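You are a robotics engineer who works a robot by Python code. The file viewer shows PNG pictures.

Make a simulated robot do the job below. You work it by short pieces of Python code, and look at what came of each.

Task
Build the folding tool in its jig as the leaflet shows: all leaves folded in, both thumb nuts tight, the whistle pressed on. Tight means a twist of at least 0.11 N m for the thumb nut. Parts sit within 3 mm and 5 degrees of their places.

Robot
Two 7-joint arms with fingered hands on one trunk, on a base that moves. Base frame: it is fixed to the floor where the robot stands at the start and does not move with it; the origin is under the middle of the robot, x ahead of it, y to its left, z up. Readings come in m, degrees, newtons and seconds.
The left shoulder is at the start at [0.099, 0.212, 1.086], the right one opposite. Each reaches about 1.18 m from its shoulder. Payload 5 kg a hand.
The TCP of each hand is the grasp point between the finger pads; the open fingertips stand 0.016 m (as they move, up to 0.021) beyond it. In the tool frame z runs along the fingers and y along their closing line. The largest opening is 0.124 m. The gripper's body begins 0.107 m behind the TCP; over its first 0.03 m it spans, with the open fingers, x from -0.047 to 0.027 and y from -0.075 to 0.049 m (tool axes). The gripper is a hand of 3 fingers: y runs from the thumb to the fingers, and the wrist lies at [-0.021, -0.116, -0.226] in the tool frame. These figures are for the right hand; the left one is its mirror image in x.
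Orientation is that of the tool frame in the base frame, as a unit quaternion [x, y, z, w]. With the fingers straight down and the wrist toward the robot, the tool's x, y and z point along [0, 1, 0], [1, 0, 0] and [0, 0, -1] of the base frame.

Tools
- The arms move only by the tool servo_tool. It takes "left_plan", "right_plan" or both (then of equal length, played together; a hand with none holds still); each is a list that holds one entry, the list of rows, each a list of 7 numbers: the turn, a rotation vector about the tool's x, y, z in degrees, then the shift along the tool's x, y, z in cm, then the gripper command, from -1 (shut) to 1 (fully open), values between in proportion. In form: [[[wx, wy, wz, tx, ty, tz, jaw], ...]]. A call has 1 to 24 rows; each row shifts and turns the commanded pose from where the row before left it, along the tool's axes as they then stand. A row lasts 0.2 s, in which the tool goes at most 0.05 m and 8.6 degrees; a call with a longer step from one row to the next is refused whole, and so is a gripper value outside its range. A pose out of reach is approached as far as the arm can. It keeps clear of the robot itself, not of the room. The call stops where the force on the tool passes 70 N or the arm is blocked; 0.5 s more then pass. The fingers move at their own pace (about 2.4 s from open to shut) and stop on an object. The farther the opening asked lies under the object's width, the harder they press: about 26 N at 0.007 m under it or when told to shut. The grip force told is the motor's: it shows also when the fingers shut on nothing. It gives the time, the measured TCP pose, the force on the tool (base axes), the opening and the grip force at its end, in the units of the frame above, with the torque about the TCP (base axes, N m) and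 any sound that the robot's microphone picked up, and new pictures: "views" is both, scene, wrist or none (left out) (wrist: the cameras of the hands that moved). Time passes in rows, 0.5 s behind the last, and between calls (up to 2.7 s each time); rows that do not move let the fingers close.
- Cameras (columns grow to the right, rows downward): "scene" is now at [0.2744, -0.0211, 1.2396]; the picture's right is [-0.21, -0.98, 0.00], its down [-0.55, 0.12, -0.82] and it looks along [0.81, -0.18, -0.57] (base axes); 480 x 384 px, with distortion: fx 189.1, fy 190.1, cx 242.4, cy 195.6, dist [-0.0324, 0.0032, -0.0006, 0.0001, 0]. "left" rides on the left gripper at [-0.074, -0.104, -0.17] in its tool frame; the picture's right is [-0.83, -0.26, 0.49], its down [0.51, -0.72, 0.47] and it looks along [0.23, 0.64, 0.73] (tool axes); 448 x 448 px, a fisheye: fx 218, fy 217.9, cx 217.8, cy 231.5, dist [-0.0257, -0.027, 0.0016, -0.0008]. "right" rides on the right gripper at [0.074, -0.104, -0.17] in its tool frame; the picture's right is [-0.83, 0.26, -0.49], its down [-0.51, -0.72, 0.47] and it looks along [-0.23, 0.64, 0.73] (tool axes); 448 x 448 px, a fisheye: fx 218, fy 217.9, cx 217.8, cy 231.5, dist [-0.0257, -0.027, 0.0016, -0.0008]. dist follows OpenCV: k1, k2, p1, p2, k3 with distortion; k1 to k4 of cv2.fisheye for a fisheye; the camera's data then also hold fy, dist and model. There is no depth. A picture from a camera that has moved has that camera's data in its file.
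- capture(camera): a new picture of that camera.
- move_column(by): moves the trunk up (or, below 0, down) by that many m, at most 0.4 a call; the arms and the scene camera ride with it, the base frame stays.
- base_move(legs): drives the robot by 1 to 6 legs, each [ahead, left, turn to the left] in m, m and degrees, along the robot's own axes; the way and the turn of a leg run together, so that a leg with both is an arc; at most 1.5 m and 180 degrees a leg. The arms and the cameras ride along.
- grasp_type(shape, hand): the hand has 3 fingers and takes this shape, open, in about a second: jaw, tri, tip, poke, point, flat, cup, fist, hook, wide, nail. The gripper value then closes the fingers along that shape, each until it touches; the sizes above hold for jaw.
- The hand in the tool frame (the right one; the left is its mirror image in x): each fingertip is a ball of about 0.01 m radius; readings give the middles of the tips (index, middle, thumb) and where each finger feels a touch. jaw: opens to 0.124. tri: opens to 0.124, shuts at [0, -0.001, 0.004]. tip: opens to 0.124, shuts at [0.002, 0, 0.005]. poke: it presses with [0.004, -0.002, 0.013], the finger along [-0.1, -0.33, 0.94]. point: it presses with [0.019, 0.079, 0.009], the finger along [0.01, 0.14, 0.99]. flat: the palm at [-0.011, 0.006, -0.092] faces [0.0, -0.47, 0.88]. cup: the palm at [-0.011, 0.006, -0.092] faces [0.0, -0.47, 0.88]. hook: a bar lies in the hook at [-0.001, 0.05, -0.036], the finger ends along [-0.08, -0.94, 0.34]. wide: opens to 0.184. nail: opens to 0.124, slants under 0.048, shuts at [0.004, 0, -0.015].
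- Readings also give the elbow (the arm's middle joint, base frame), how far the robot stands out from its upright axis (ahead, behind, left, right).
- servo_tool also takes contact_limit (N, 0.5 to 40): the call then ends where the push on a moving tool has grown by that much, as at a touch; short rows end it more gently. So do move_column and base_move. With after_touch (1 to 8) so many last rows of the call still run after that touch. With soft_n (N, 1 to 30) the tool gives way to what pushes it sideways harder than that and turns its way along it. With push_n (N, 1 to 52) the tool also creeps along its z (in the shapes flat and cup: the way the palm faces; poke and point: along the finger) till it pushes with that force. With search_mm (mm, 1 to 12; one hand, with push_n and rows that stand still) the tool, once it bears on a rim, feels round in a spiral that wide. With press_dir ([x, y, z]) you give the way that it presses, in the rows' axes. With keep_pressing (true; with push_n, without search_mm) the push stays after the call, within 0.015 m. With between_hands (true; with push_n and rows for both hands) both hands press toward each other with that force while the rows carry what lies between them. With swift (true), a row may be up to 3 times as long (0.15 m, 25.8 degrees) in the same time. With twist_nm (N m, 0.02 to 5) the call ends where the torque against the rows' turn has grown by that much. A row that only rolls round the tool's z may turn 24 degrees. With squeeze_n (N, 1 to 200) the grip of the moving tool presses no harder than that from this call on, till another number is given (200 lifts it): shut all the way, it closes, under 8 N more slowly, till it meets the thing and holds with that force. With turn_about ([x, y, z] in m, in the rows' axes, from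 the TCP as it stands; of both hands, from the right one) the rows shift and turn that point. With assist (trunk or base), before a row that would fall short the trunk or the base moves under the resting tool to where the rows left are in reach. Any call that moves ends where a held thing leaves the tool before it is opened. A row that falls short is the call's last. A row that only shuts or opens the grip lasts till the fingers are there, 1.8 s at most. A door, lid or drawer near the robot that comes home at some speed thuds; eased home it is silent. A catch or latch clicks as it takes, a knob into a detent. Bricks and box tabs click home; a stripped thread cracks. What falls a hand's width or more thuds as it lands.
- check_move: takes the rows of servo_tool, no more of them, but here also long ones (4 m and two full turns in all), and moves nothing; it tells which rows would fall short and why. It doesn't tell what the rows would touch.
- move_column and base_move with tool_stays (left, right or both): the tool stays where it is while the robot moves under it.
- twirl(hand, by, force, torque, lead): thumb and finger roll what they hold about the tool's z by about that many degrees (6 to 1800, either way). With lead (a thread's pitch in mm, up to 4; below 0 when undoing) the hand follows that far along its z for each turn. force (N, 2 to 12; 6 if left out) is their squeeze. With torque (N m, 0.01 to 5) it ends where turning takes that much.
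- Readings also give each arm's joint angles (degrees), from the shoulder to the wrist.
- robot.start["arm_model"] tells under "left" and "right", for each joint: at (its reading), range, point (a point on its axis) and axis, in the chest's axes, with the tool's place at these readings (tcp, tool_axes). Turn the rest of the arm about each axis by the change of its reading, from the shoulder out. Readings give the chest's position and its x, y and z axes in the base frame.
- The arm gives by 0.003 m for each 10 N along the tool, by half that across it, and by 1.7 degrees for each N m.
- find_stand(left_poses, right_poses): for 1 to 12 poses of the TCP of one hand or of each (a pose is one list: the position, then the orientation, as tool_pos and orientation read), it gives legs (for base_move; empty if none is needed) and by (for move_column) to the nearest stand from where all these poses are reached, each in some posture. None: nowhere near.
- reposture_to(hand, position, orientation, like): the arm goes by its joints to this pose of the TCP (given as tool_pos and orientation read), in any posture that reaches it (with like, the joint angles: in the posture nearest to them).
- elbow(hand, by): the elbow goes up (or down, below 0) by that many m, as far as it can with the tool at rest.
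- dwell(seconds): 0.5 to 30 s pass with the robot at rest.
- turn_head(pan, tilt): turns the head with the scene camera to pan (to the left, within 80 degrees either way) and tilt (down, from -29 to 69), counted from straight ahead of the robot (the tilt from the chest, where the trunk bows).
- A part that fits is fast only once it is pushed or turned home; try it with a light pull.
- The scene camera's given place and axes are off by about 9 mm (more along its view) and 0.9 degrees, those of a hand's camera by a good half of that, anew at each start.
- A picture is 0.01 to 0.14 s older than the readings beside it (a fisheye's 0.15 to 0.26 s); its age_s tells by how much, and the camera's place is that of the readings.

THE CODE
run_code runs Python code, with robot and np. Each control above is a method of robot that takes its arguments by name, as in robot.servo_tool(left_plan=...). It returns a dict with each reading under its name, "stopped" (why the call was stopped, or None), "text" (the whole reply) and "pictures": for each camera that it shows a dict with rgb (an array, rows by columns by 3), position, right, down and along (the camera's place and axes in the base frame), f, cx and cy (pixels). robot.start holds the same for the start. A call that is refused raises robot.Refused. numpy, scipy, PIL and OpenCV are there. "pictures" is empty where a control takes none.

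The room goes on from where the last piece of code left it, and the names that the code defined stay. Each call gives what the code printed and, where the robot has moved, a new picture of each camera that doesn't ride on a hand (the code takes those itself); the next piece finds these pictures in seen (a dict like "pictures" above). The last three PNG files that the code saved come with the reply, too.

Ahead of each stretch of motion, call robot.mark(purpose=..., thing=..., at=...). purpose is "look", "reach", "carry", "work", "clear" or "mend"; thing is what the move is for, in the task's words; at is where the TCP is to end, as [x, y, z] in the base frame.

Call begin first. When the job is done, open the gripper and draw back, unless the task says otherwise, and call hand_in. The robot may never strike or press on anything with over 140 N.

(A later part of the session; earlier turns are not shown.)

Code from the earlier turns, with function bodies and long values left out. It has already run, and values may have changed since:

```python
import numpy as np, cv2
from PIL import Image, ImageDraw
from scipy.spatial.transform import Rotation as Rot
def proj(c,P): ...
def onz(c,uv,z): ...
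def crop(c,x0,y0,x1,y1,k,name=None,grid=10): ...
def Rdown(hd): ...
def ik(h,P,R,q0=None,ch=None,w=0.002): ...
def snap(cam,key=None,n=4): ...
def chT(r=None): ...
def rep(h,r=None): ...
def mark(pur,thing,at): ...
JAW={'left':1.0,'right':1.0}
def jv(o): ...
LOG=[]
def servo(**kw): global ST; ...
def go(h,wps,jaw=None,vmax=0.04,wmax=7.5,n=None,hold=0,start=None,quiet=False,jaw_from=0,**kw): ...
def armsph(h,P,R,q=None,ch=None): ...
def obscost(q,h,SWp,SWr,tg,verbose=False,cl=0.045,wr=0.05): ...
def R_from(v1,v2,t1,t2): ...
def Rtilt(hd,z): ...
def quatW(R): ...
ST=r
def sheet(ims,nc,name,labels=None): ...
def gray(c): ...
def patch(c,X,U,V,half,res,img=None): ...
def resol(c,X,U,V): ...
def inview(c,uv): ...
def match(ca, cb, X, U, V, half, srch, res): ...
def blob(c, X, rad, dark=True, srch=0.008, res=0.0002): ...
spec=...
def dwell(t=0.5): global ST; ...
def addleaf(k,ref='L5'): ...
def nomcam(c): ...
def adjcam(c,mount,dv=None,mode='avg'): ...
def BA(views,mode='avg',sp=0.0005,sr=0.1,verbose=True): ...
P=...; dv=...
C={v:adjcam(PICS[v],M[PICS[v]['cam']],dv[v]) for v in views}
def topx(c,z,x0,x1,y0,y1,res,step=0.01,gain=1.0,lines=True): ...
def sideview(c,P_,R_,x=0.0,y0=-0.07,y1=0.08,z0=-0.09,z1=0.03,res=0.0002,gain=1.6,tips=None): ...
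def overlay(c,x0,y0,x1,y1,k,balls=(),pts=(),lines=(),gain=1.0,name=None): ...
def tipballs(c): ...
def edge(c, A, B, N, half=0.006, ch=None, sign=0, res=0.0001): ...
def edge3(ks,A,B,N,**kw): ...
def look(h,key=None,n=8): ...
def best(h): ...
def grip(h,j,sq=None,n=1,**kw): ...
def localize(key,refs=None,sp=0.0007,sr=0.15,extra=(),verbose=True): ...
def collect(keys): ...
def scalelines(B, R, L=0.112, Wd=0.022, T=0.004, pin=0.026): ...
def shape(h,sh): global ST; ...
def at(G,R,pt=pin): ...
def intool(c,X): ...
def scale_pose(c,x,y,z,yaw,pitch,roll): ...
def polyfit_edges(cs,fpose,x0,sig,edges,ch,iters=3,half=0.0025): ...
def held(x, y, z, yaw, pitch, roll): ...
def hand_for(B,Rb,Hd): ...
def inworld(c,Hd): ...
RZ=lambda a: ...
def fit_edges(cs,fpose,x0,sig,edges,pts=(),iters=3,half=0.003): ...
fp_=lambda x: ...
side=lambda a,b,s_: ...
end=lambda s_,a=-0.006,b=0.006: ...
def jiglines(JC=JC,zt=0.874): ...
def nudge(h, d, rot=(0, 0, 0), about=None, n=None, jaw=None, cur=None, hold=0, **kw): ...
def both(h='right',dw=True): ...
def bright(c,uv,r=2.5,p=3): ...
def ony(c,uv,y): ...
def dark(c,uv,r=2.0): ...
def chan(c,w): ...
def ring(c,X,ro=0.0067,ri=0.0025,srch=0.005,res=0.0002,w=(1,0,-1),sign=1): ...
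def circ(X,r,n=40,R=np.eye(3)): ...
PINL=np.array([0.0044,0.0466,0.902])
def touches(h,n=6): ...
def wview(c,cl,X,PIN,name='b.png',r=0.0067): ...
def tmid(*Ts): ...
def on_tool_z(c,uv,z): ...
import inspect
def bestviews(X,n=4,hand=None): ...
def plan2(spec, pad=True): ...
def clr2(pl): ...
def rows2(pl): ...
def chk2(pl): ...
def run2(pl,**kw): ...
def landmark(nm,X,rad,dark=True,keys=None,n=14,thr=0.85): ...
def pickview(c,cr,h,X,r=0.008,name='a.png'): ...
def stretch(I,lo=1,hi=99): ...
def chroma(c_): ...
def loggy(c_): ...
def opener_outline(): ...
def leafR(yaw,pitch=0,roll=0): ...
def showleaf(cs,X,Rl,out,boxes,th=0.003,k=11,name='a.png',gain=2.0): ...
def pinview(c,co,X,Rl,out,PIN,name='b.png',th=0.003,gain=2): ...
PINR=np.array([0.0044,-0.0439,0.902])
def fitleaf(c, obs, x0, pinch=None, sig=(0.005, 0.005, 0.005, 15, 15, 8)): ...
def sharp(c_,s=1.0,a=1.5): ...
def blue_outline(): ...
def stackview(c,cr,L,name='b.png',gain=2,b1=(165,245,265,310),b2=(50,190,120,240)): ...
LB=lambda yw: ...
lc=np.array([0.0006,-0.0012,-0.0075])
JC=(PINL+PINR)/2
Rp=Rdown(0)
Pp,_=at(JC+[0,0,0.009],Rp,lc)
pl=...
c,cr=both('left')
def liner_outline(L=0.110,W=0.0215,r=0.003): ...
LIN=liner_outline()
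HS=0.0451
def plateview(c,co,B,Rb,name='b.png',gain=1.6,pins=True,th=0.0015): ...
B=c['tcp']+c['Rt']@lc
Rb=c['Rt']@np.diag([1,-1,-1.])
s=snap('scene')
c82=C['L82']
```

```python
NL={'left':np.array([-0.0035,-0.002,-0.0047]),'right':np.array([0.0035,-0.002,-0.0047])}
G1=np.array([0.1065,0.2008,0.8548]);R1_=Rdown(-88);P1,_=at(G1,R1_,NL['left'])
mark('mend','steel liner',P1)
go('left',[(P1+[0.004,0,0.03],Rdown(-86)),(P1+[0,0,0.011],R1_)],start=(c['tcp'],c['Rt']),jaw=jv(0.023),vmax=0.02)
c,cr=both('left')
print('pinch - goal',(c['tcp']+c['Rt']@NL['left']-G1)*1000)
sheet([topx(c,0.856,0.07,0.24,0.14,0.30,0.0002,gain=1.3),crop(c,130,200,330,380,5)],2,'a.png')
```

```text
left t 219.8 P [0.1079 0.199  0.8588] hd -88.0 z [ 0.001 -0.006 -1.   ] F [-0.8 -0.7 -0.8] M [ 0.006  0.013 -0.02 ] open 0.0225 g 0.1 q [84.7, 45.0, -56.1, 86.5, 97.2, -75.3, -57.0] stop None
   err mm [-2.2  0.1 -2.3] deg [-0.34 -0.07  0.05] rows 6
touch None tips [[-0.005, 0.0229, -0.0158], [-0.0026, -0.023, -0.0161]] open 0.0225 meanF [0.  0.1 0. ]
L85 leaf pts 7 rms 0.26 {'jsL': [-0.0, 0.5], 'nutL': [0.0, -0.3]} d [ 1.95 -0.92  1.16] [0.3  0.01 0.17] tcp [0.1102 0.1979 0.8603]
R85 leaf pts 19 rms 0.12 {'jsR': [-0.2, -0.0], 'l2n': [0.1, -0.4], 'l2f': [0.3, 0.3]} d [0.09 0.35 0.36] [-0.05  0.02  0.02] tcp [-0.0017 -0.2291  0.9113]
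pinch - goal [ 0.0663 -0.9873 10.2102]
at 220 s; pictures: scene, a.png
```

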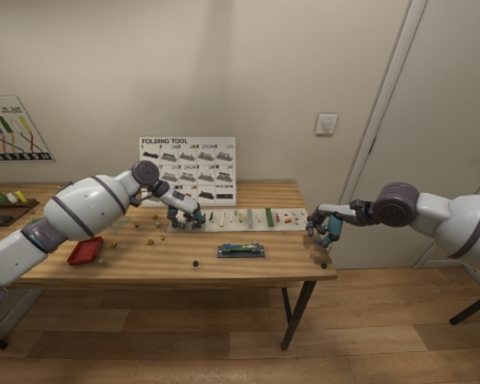

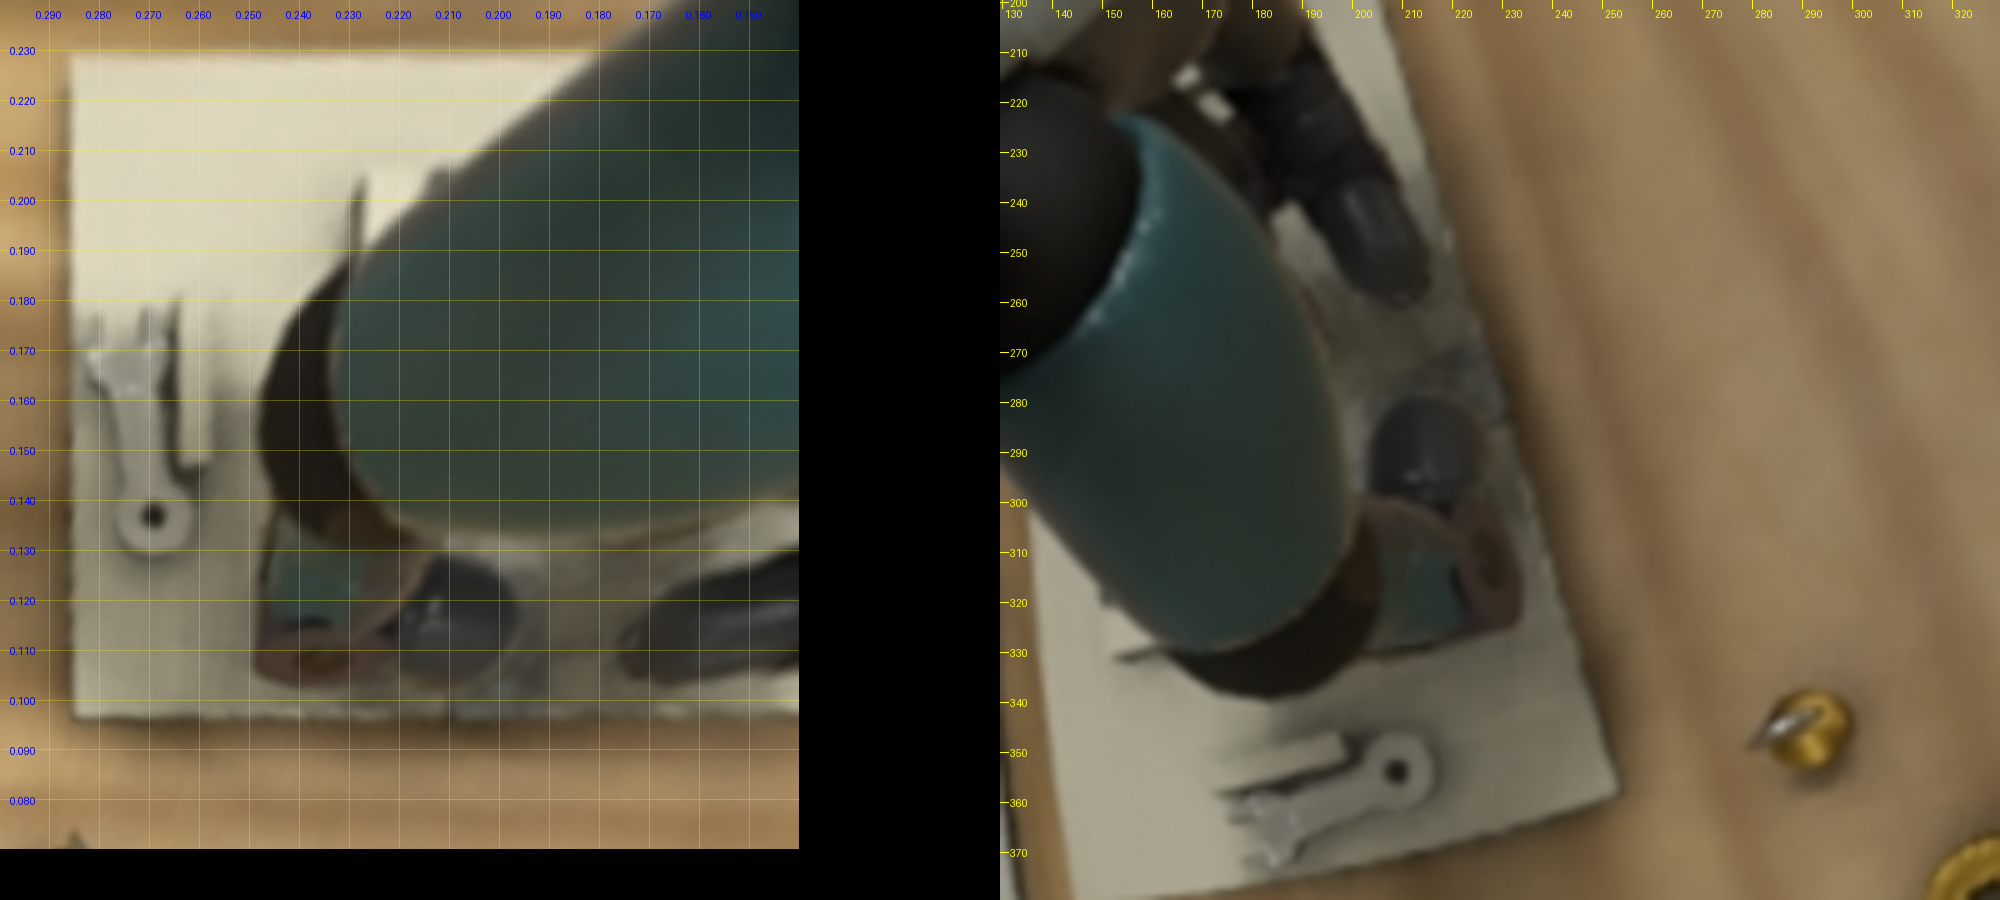

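```python
nudge('left',[0.0003,0.0003,-0.0065],n=3)
servo(left_plan=[[[0,0,0,0,0,0,JAW['left']]]*4],push_n=3);rep('left');print(ST.get('left_touch'))
if ST.get('left_touch'):
    grip('left',-1,4,push_n=3)
c,cr=both('left',dw=False)
sheet([topx(c,0.856,0.07,0.24,0.14,0.30,0.0002,gain=1.6),overlay(c,170,230,260,320,9,gain=2.2)],2,'a.png')
```

```text
left t 221.3 P [0.1105 0.1996 0.8535] hd -88.0 z [ 0.001 -0.006 -1.   ] F [-0.6  0.4 -0.2] M [0.019 0.007 0.03 ] open 0.0225 g 0.2 q [85.1, 45.2, -57.2, 86.1, 97.6, -74.5, -57.6] stop None
left t 222.3 P [0.1096 0.2003 0.8498] hd -88.0 z [ 0.004 -0.007 -1.   ] F [0.8 0.4 4.1] M [-0.03   0.021  0.01 ] open 0.023 g 0.1 q [84.7, 45.1, -57.1, 85.9, 97.6, -74.3, -57.9] stop None
[[-0.0104, 0.0152, -0.0048], None, [0.0009, -0.017, -0.0048]]
left t 223.0 P [0.1087 0.1999 0.8512] hd -88.0 z [ 0.004 -0.007 -1.   ] F [ 0.6 -1.5  4. ] M [-0.028  0.043  0.   ] open 0.0138 g 4.4 q [84.8, 45.1, -57.1, 85.9, 97.6, -74.3, -57.8] stop None
   tips [[-0.006, 0.0175, -0.0142], [0.0116, -0.0043, -0.0566], [-0.0029, -0.0183, -0.0164]] ['left_touch: [[-0.0054, 0.0104, -0.0047], -, [0.0018, -0.0098, -0.0059]]']
touch [[-0.0054, 0.0104, -0.0047], None, [0.0018, -0.0098, -0.0059]] tips [[-0.006, 0.0175, -0.0142], [-0.0029, -0.0183, -0.0164]] open 0.0138 meanF None
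L86 leaf pts 6 rms 0.1 {'jsL': [0.1, 0.3], 'nutL': [-0.1, -0.2]} d [ 1.28 -0.3  -0.57] [0.29 0.17 0.21] tcp [0.111  0.1989 0.851 ]
R86 leaf pts 18 rms 0.11 {'jsR': [-0.0, -0.0], 'l2n': [-0.0, 0.0], 'l2f': [0.1, -0.1]} d [ 0.05  0.02 -0.13] [-0.09  0.04  0.01] tcp [-0.0025 -0.2296  0.9117]
at 223 s; pictures: scene, a.png
```

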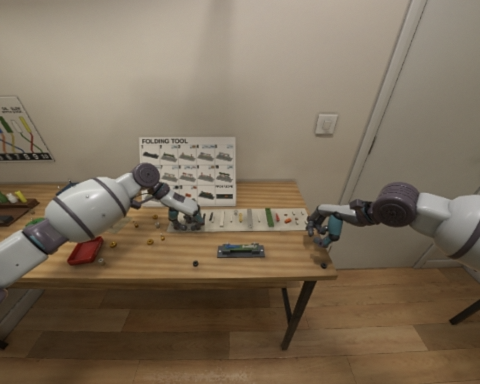

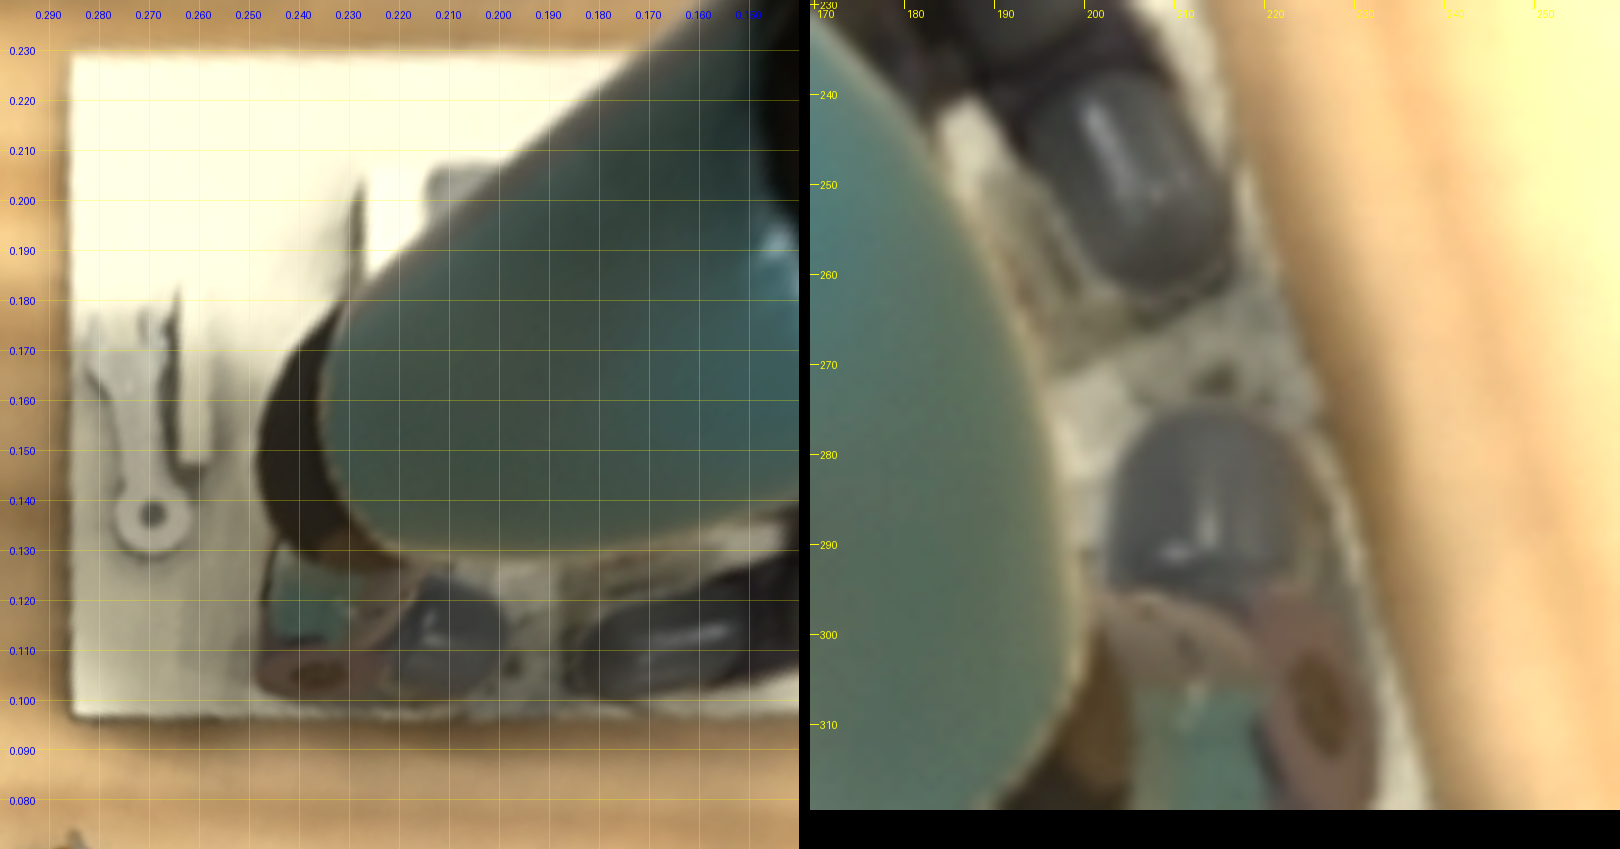

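```python
Pe=c['tcp']+[-0.086,-0.003,-0.0028]
mark('mend','steel liner',Pe)
go('left',[(c['tcp']+[-0.004,0,0.0013],c['Rt']),(c['tcp']+[-0.04,-0.0012,0.0012],c['Rt']),(c['tcp']+[-0.078,-0.0027,0.0002],c['Rt']),(Pe,c['Rt'])],start=(c['tcp'],c['Rt']),vmax=0.009)
c,cr=both('left')
sheet([topx(c,0.854,-0.01,0.16,0.14,0.30,0.0002,gain=1.6),overlay(c,130,200,330,380,5,gain=1.6)],2,'a.png')
```

```text
left t 225.8 P [0.0238 0.1976 0.8455] hd -88.0 z [ 0.005 -0.005 -1.   ] F [-0.1  0.1  1.1] M [ 0.033 -0.03  -0.02 ] open 0.0137 g 4.5 q [79.5, 53.2, -56.8, 101.3, 96.7, -69.8, -51.3] stop None
   err mm [-1.3  1.7 -2.7] deg [-0.1 -0.2 -0.1] rows 12
touch [[-0.001, 0.0086, -0.0066], None, [0.0026, -0.0111, -0.0052]] tips [[-0.0058, 0.0159, -0.0145], [-0.0026, -0.0185, -0.0167]] open 0.0143 meanF [-0.3  0.  -0.2]
L87 leaf pts 2 rms 0.06 {'jsL': [0.1, 0.5], 'nutL': [-0.2, -0.3]} d [ 1.91 -0.91  0.52] [0.23 0.05 0.23] tcp [0.0252 0.1964 0.846 ]
R87 leaf pts 19 rms 0.12 {'jsR': [-0.1, -0.1], 'l2n': [0.1, -0.3], 'l2f': [0.2, 0.3]} d [0.41 0.2  0.03] [-0.11  0.06  0.01] tcp [-0.0018 -0.2292  0.9118]
at 226 s; pictures: scene, a.png
```

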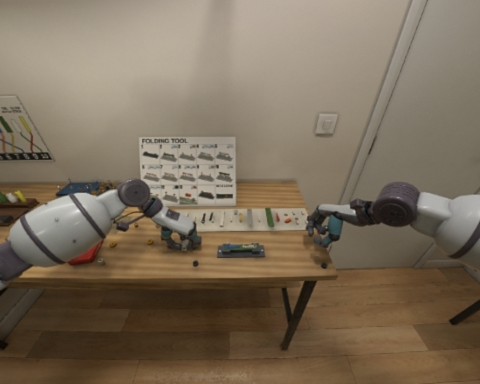

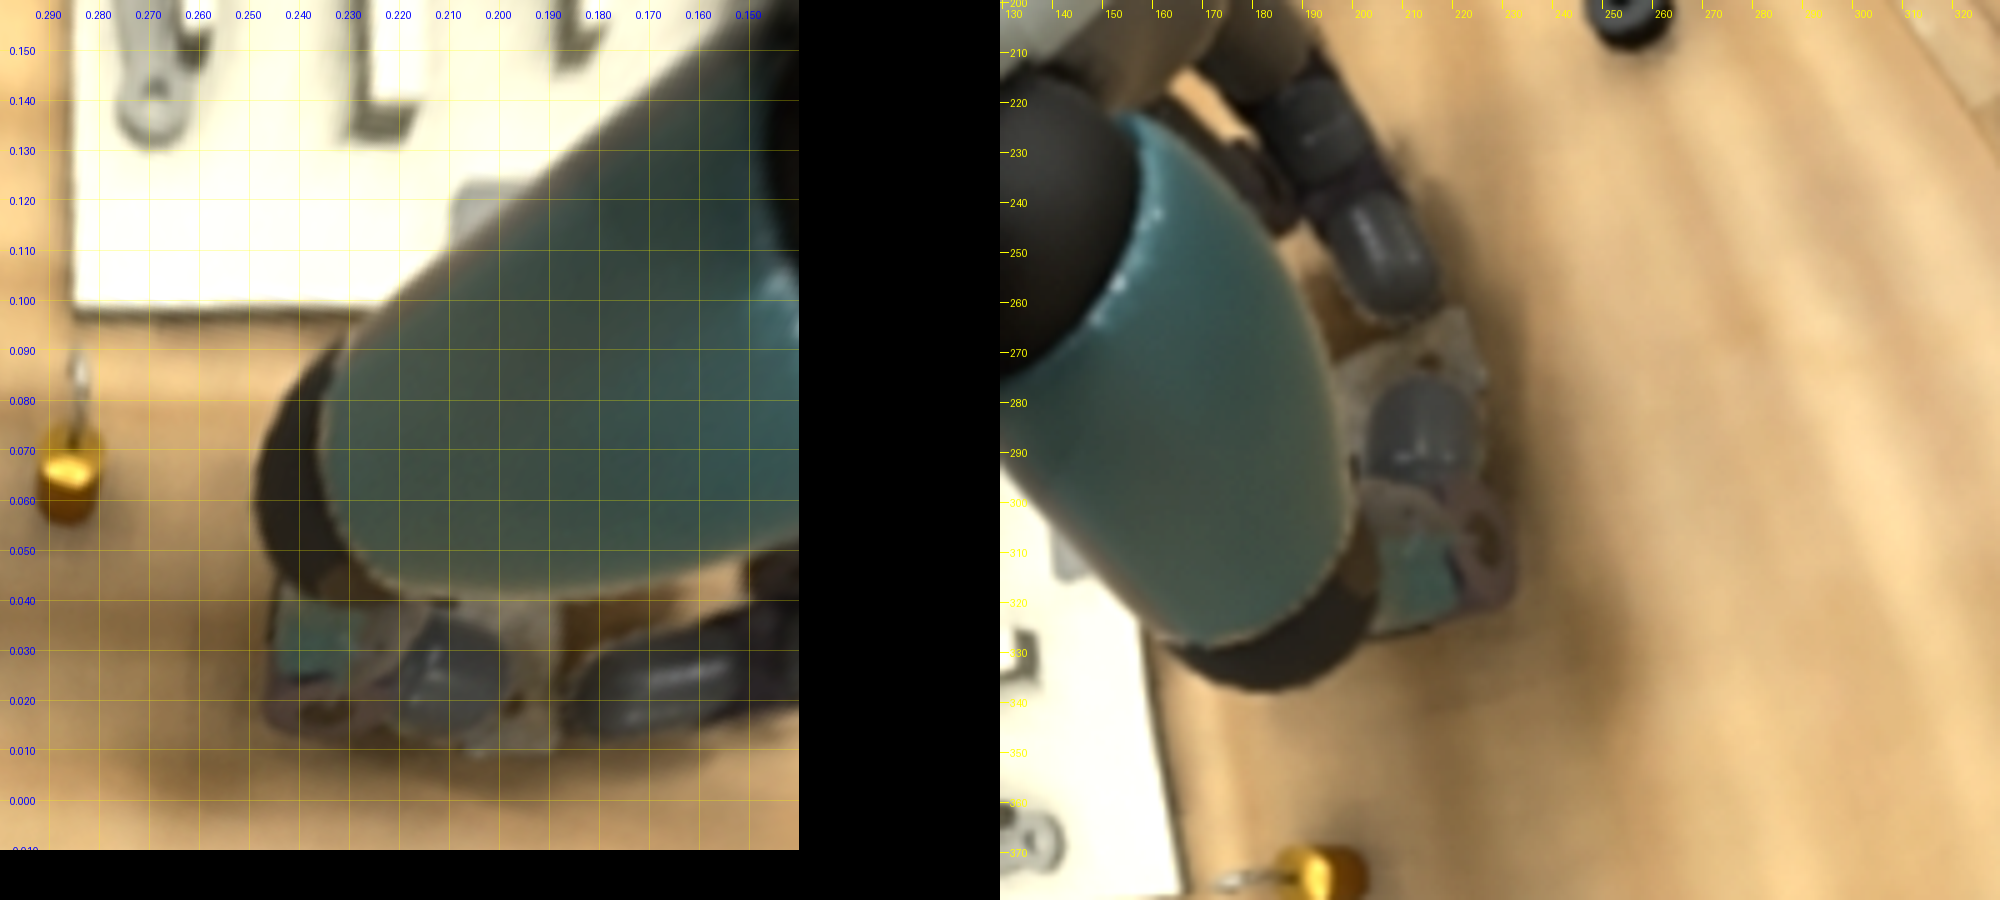

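```python
grip('left',jv(0.023))
G2=np.array([0.0660,0.1995,0.8519]);R2_=Rtilt(-88,[0.055,0.002,-1]);P2,_=at(G2,R2_,np.array([-0.0022,-0.002,-0.0047]))
mark('reach','steel liner',P2)
go('left',[((c['tcp']+P2)/2+[0,0,0.0015],R2_),(P2,R2_)],start=(c['tcp'],c['Rt']),n=5,contact_limit=2.5)
c,cr=both('left')
print('pinch - goal',(c['tcp']+c['Rt']@[-0.0022,-0.002,-0.0047]-G2)*1000, best('left')[0])
sheet([topx(c,0.8535,-0.01,0.16,0.14,0.30,0.0002,gain=1.6),overlay(c,130,200,330,380,5,gain=1.6)],2,'a.png')
```

```text
left t 227.8 P [0.0238 0.1976 0.8453] hd -88.0 z [ 0.003 -0.005 -1.   ] F [-0.4  0.6 -0.2] M [-0.015 -0.017 -0.01 ] open 0.0228 g 0.1 q [79.5, 53.1, -56.8, 101.3, 96.8, -69.8, -51.3] stop None
   tips [[-0.0044, 0.0212, -0.0147], [0.013, -0.0039, -0.0575], [-0.0031, -0.0216, -0.0164]] []
left t 229.9 P [0.0667 0.1968 0.847 ] hd -88.6 z [ 0.051 -0.002 -0.999] F [-0.2 -0.1  0. ] M [-0.013  0.006  0.01 ] open 0.0231 g 0.0 q [81.2, 49.8, -56.2, 95.7, 95.4, -70.5, -55.0] stop None
   err mm [-1.8 -0.7 -0.3] deg [-0.19  0.2  -0.56] rows 5
touch None tips [[-0.0044, 0.0212, -0.0147], [-0.0031, -0.0216, -0.0164]] open 0.0231 meanF [-0.3 -0.1 -0.1]
L88 leaf pts 5 rms 0.18 {'jsL': [-0.0, 0.6], 'nutL': [-0.1, -0.3]} d [ 2.03 -0.84  0.86] [ 0.2  -0.01  0.26] tcp [0.0684 0.196  0.8477]
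R88 leaf pts 18 rms 0.12 {'jsR': [-0.1, -0.0], 'l2n': [0.1, -0.0]} d [0.11 0.51 0.14] [-0.03  0.02  0.03] tcp [-0.002  -0.2291  0.9114]
pinch - goal [-0.1557 -1.5841  0.3485] [0.0663 0.1968 0.8468]
at 230 s; pictures: scene, a.png
```

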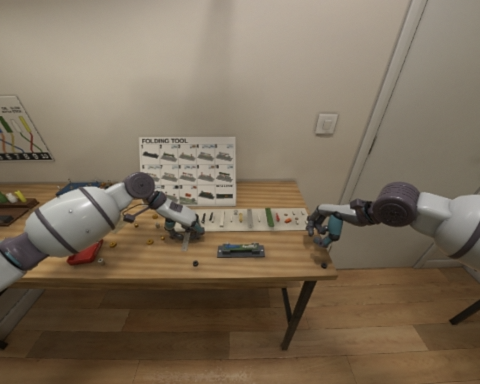

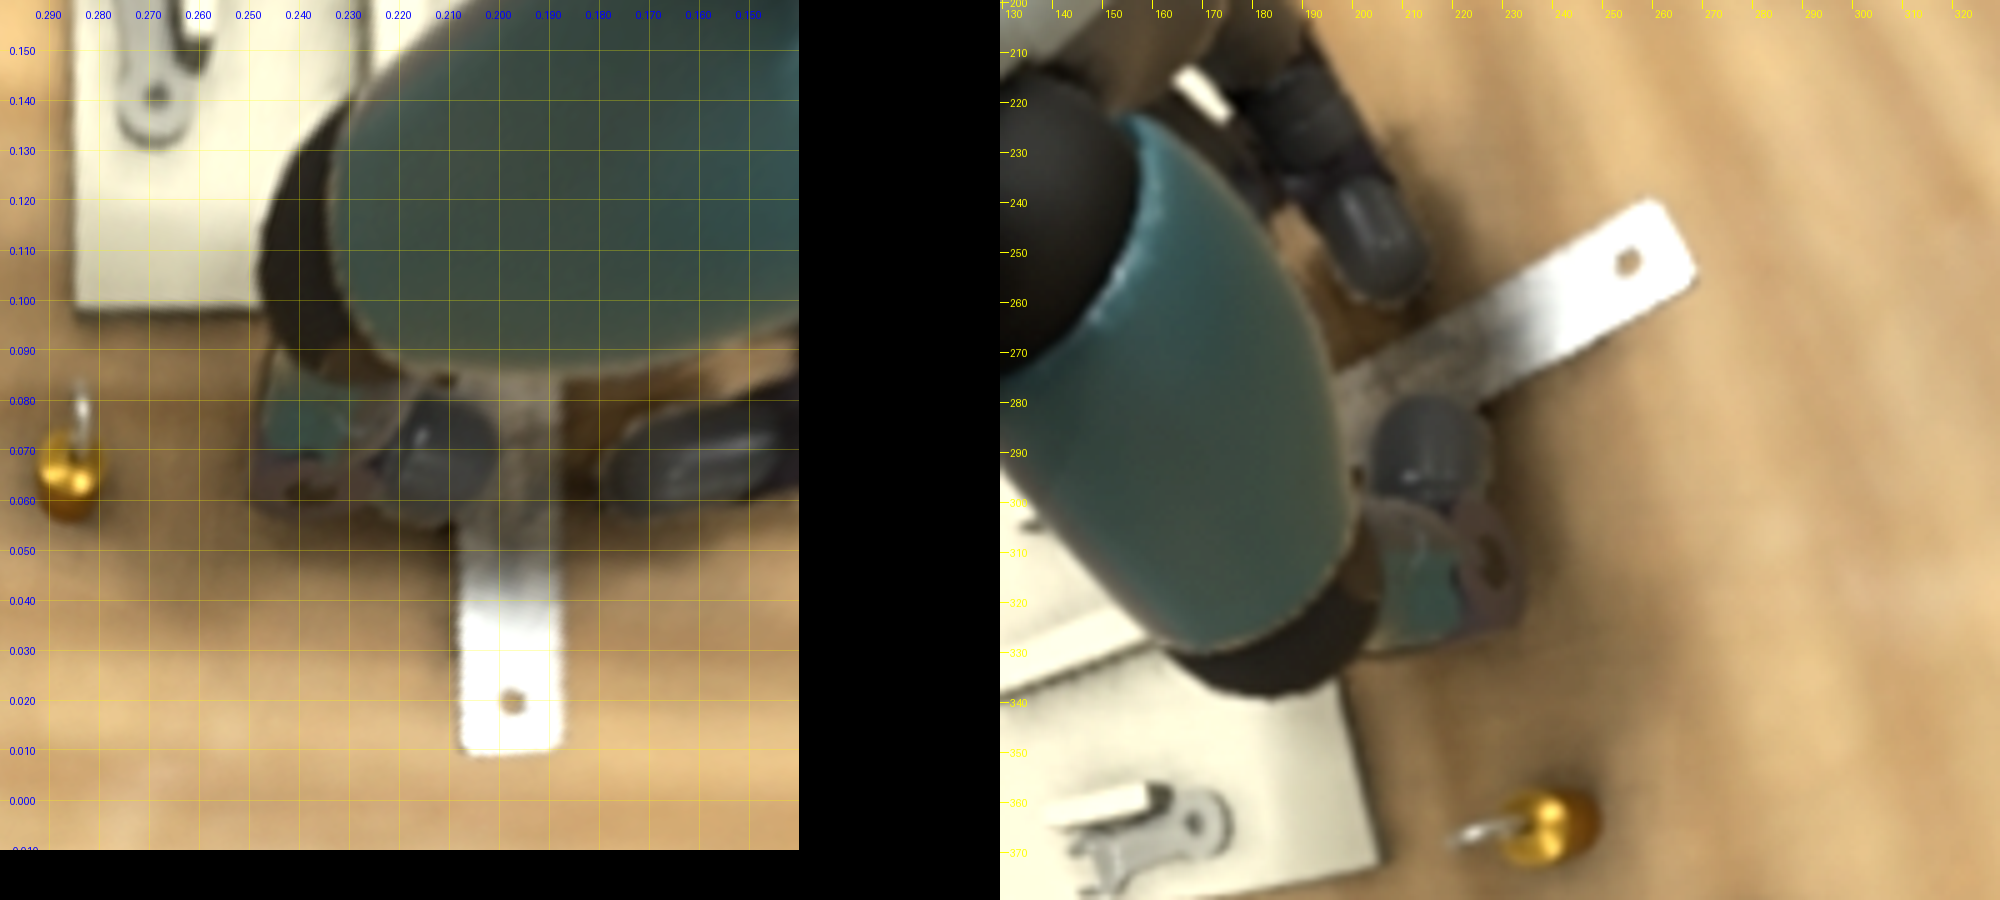

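```python
grip('left',-1,3.5);T=ST.get('left_touch')
if T and T[0] and T[2]:
    mark('carry','steel liner',[0.005,0.0,0.88])
    nudge('left',[0,0,0.012],n=3)
c,cr=both('left')
sheet([topx(c,c['tcp'][2]+0.007,-0.01,0.16,0.14,0.30,0.0002,gain=1.6),overlay(c,170,220,290,320,8,gain=1.6)],2,'a.png')
```

```text
left t 231.7 P [0.0662 0.1971 0.8471] hd -88.6 z [ 0.053 -0.001 -0.999] F [-0.4  0.   0.5] M [-0.056 -0.022 -0.01 ] open 0.0115 g 3.2 q [81.2, 49.8, -56.3, 95.8, 95.4, -70.4, -55.0] stop None
   tips [[-0.0051, 0.015, -0.0145], [0.0116, -0.0048, -0.0618], [-0.0032, -0.0181, -0.0162]] ['left_touch: [[0.0006, 0.0083, -0.0072], -, [-0.0067, -0.0121, -0.0072]]']
left t 233.0 P [0.0659 0.1989 0.8572] hd -88.6 z [ 0.053 -0.001 -0.999] F [-0.5  0.4 -0.1] M [-0.002  0.032 -0.01 ] open 0.0 g 0.0 q [81.7, 50.0, -55.8, 96.2, 95.7, -71.2, -54.4] stop stopped in row 3 (left hand): the held thing left the tool; the commanded pose is now the measured one
touch None tips [[-0.0063, 0.0055, -0.0144], [-0.0029, -0.0097, -0.0163]] open 0.0 meanF [-0.   0.2 -0.2]
L89 leaf pts 5 rms 0.12 {} d [ 0.7  -0.16  1.57] [ 0.08 -0.18 -0.06] tcp [0.0661 0.1982 0.8593]
R89 leaf pts 19 rms 0.13 {'jsR': [-0.1, -0.0], 'l2n': [-0.0, -0.3], 'l2f': [0.3, 0.2]} d [0.23 0.46 0.25] [-0.07  0.04  0.01] tcp [-0.0019 -0.2291  0.9116]
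at 234 s; pictures: scene, a.png
```

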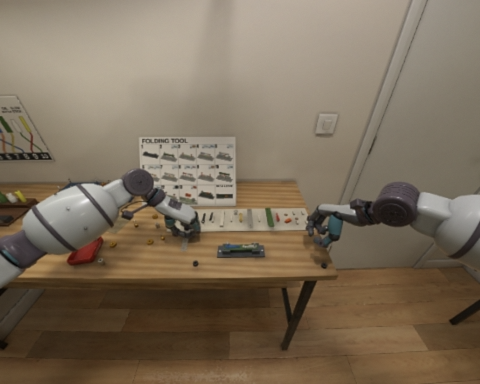

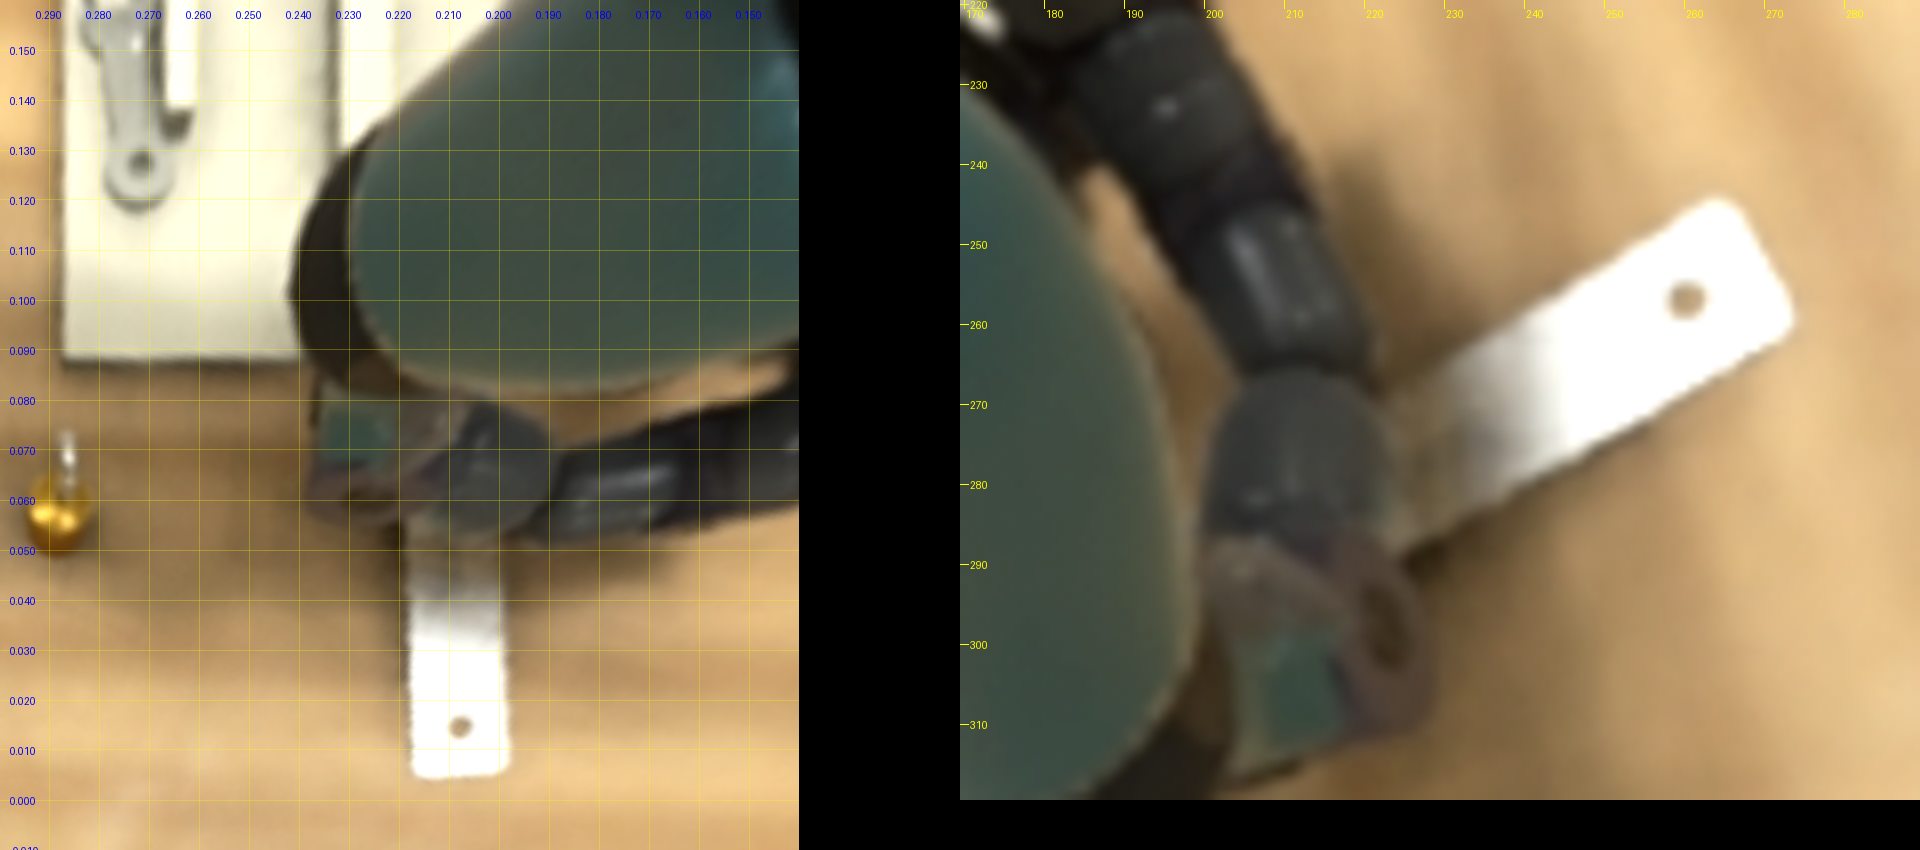

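```python
print({k:dv[k].round(4) for k in('L85','L86','L87','L88','L89')})
print(P['nutL'],proj(c,P['nutL']),proj(c,P['jsL']))
for k in('L88','L89'):
    for nm in('nutL','jsL'):
        b=blob(C[k],P[nm],*spec[nm],srch=0.006);print(k,nm,b)
    print(k,blob(C[k],np.array([0.018,0.198,0.852]),0.0024,True,srch=0.006))
Image.fromarray(c['rgb']).resize((896,896),Image.BICUBIC).save('a.png')
```

```text
{'L85': array([ 0.002 , -0.0009,  0.0012,  0.0053,  0.0002,  0.003 ]), 'L86': array([ 0.0013, -0.0003, -0.0006,  0.005 ,  0.003 ,  0.0037]), 'L87': array([ 0.0019, -0.0009,  0.0005,  0.004 ,  0.0009,  0.004 ]), 'L88': array([ 0.002 , -0.0008,  0.0009,  0.0035, -0.0001,  0.0046]), 'L89': array([ 0.0007, -0.0002,  0.0016,  0.0013, -0.0031, -0.0011])}
[-0.0439  0.1464  0.8617] [288.3057 182.0194] [231.6796 171.58  ]
L88 nutL (array([288.3176, 175.5231]), np.float32(0.9946714), array([-0.0438,  0.1468,  0.8617]))
L88 jsL (array([229.6023, 164.8998]), np.float32(0.9761809), array([0.0041, 0.0723, 0.8574]))
L88 (array([255.0348, 251.9673]), np.float32(0.9435274), array([0.0201, 0.1965, 0.852 ]))
L89 nutL (array([291.2872, 181.981 ]), np.float32(0.99192005), array([-0.0465,  0.1486,  0.8617]))
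L89 jsL (array([233.6434, 170.0143]), np.float32(0.98616576), array([0.0012, 0.0729, 0.8574]))
L89 (array([260.2 , 257.03]), np.float32(0.9570598), array([0.0177, 0.1996, 0.852 ]))
at 234 s; pictures: a.png
```

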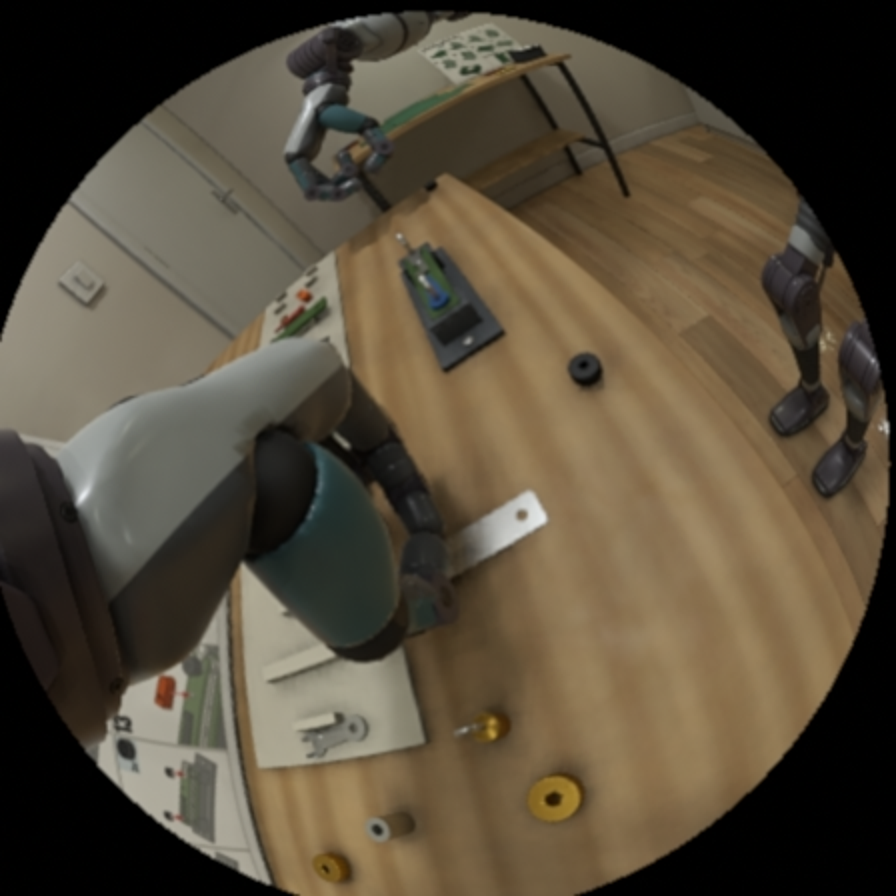

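```python
src=inspect.getsource(localize).replace('srch=0.003','srch=0.0055');exec(src);LOCSRC=src
c=localize('L89')
Hn=blob(c,np.array([0.019,0.198,0.852]),0.0024,True,srch=0.006)[2];print(Hn)
def hpitch(hd,p,h='left'):
    # pitch about the closing line; p>0 lowers the tool's +x side
    return Rdown(hd)@Rot.from_euler('y',-p,degrees=True).as_matrix()
R3=hpitch(-88,20);print(R3)
lp=np.array([-0.0015,-0.002,-0.0067])
G3=Hn+[0.045,0.0016,0];G3[2]=0.8537;P3,_=at(G3,R3,lp)
pl=plan2({'left':dict(start=(c['tcp'],c['Rt']),wps=[(P3+[0,0,0.008],R3)],jaw=jv(0.023),wmax=6)});chk2(pl)
Rp=hpitch(0,20);print(ik('left',np.array([0.005,0.0,0.9]),Rp,q0=[82,26,-65,120,26,-103,72],ch=chT()))
```

```text
L89 leaf pts 5 rms 0.06 {'jsL': [0.1, 0.6], 'nutL': [-0.1, -0.4]} d [ 3.02 -1.39  1.11] [ 0.25 -0.01  0.26] tcp [0.0685 0.197  0.8588]
[0.02   0.1983 0.852 ]
[[ 0.9391  0.0349 -0.3418]
 [ 0.0328 -0.9994 -0.0119]
 [-0.342   0.     -0.9397]]
rows 6 arm-arm 0.329 at 0 leaflet L/R [0.117 9.   ] end q {'left': [95.0, 45.0, -72.0, 79.0, 115.0, -81.0, -53.0], 'right': [78.0, 70.0, -58.0, 120.0, 73.0, -53.0, 49.0]}
every row is in reach
(array([ 93.4719,  44.3372, -78.5939, 124.9438,  37.7589, -70.9313,  89.3928]), np.float64(9.273422875075123e-07), np.float64(19.056174093708194))
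at 234 s; pictures: scene
```

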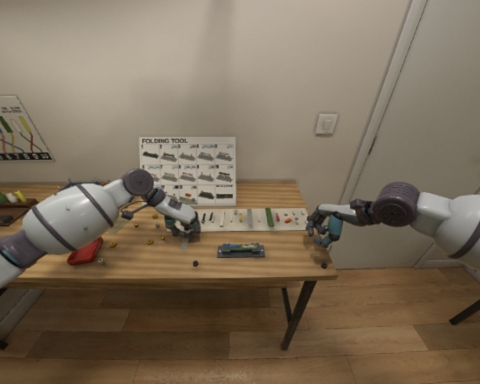

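```python
mark('mend','steel liner',P3)
run2(pl)
c,cr=both('left')
Hn=blob(c,np.array([0.020,0.198,0.852]),0.0024,True,srch=0.006)[2];print(Hn)
print('pinch - goal',(c['tcp']+c['Rt']@lp-G3)*1000, best('left')[0])
sheet([topx(c,0.8535,-0.01,0.16,0.14,0.30,0.0002,gain=1.6),overlay(c,150,220,290,330,7,gain=1.6)],2,'a.png')
```

```text
left t 235.1 P [0.0625 0.1983 0.8537] hd -88.4 z [-0.346 -0.016 -0.938] F [-0.4 -0.8 -0.2] M [ 0.021  0.03  -0.04 ] open 0.0232 g 0.1 q [85.8, 42.0, -57.6, 79.2, 106.7, -88.5, -51.0] stop None
   err mm [-1.7  0.4 -1.2]
touch None tips [[-0.0054, 0.0221, -0.0138], [-0.003, -0.0235, -0.0157]] open 0.0232 meanF [0.2 0.  0.3]
L90 leaf pts 5 rms 0.16 {'jsL': [-0.1, 0.4], 'nutL': [-0.0, -0.3]} d [ 0.83  0.15 -0.22] [0.1  0.03 0.33] tcp [0.0625 0.1989 0.8538]
R90 leaf pts 19 rms 0.13 {'jsR': [-0.0, -0.1], 'l2n': [-0.1, -0.2], 'l2f': [0.3, 0.3]} d [0.18 0.53 0.19] [-0.06  0.04  0.02] tcp [-0.002  -0.2291  0.9115]
[0.019  0.1986 0.852 ]
pinch - goal [-1.6058  1.0527  6.8942] [0.0617 0.1988 0.854 ]
at 236 s; pictures: scene, a.png
```

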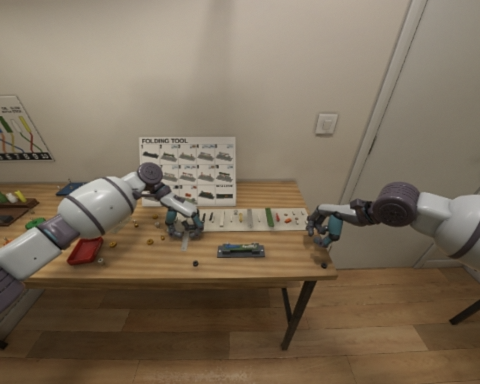

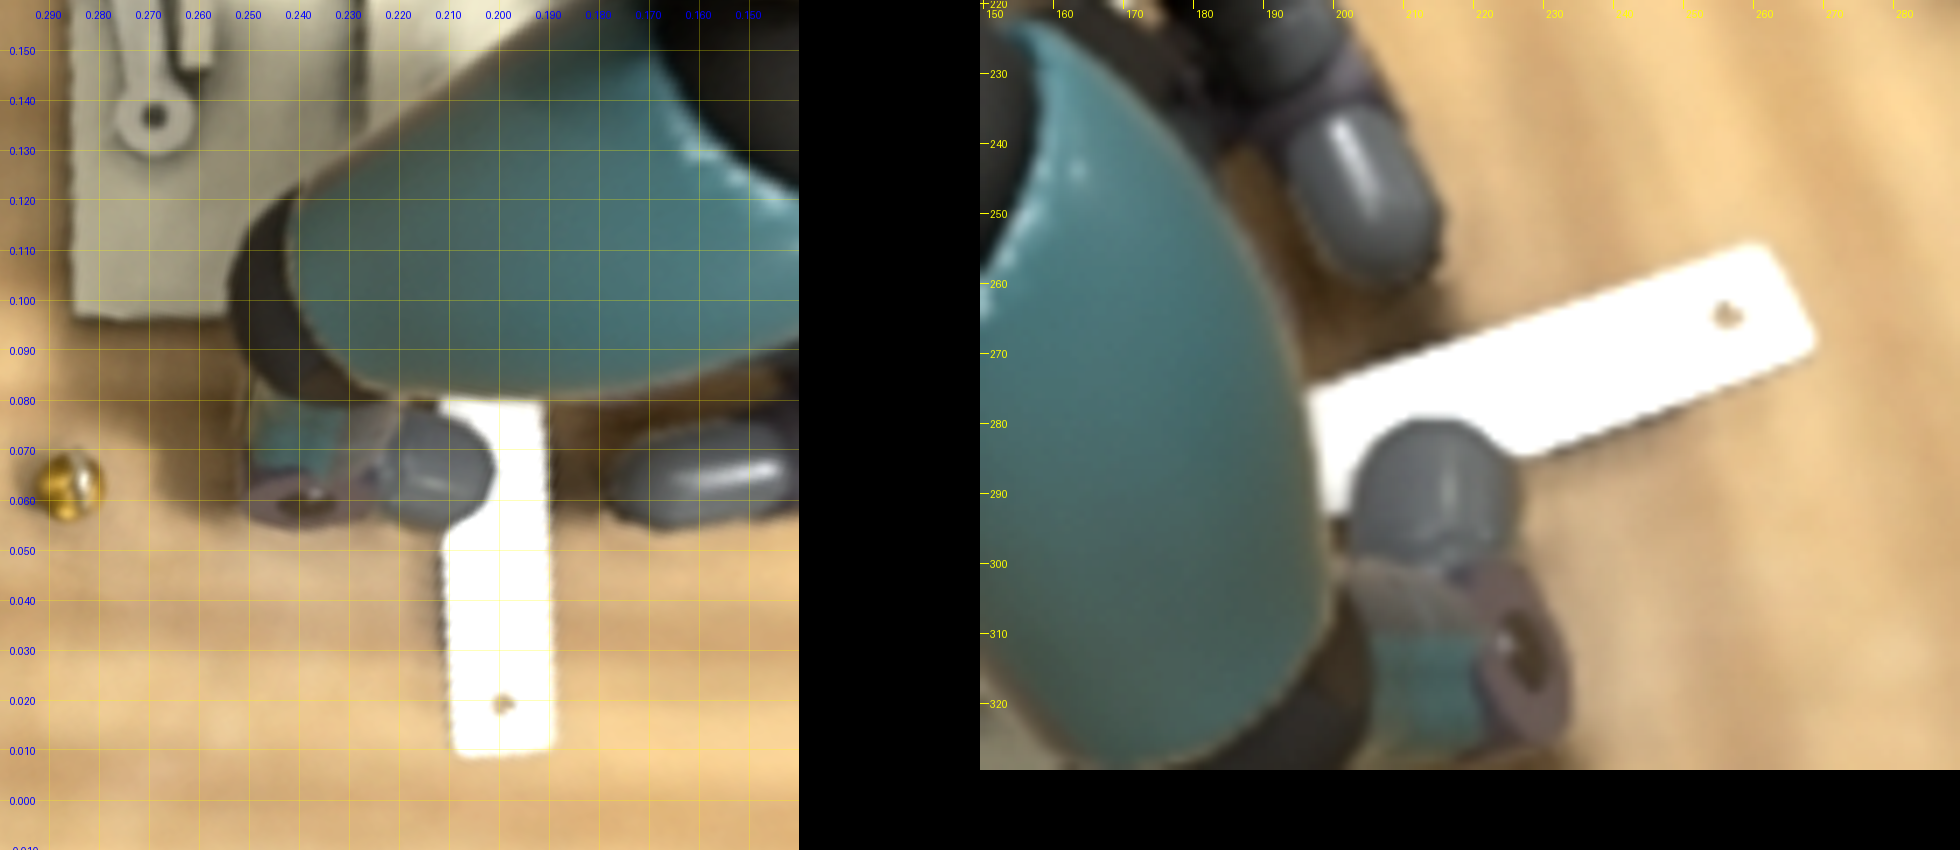

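```python
nudge('left',[0.0010,0,-0.0070],n=3,contact_limit=2.5);print(ST.get('left_touch'),best('left')[0])
grip('left',-1,4.5);T=ST.get('left_touch')
c,cr=both('left')
print('pinch - goal',(c['tcp']+c['Rt']@lp-G3)*1000, best('left')[0])
for t in ST['left_touch']:
    if t: print(c['tcp']+c['Rt']@t)
sheet([topx(c,0.8535,-0.01,0.16,0.14,0.30,0.0002,gain=1.3),overlay(c,150,220,290,330,7,gain=1.3)],2,'a.png')
```

```text
left t 236.5 P [0.0633 0.1992 0.8468] hd -88.2 z [-0.345 -0.015 -0.939] F [ 1.1 -0.2  0.1] M [-0.007  0.019 -0.03 ] open 0.0232 g 0.0 q [85.5, 41.7, -57.7, 78.7, 106.2, -88.3, -51.5] stop None
None [0.063  0.1987 0.8466]
left t 237.8 P [0.0633 0.199  0.8468] hd -88.4 z [-0.345 -0.014 -0.939] F [ 0.8 -0.7 -0.9] M [ 0.    0.   -0.03] open 0.0094 g 4.6 q [85.5, 41.7, -57.7, 78.7, 106.2, -88.3, -51.5] stop None
   tips [[-0.0056, 0.0139, -0.0137], [0.0131, -0.0039, -0.0615], [-0.0031, -0.0187, -0.0164]] ['left_touch: [[-0.0038, 0.0085, -0.0047], -, [-0.0034, -0.0125, -0.0061]]']
touch [[-0.0036, 0.0086, -0.0042], None, [-0.0017, -0.0122, -0.0057]] tips [[-0.0052, 0.0138, -0.0127], [-0.0031, -0.0187, -0.0164]] open 0.0093 meanF [-0.2 -0.3 -0. ]
L91 leaf pts 5 rms 0.14 {'jsL': [-0.1, 0.4], 'nutL': [-0.1, -0.3], 'l2f': [1.4, -0.0]} d [ 0.93 -0.01  0.11] [0.13 0.04 0.22] tcp [0.064  0.1986 0.8468]
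R91 leaf pts 19 rms 0.13 {'jsR': [-0.1, -0.1], 'l2n': [0.0, -0.1], 'l2f': [0.2, 0.2]} d [0.18 0.43 0.15] [-0.07  0.03  0.01] tcp [-0.002  -0.2292  0.9115]
pinch - goal [-0.17    0.7053 -0.0987] [0.063  0.1986 0.8467]
[0.0623 0.19   0.852 ]
[0.0639 0.2108 0.8527]
at 238 s; pictures: scene, a.png
```

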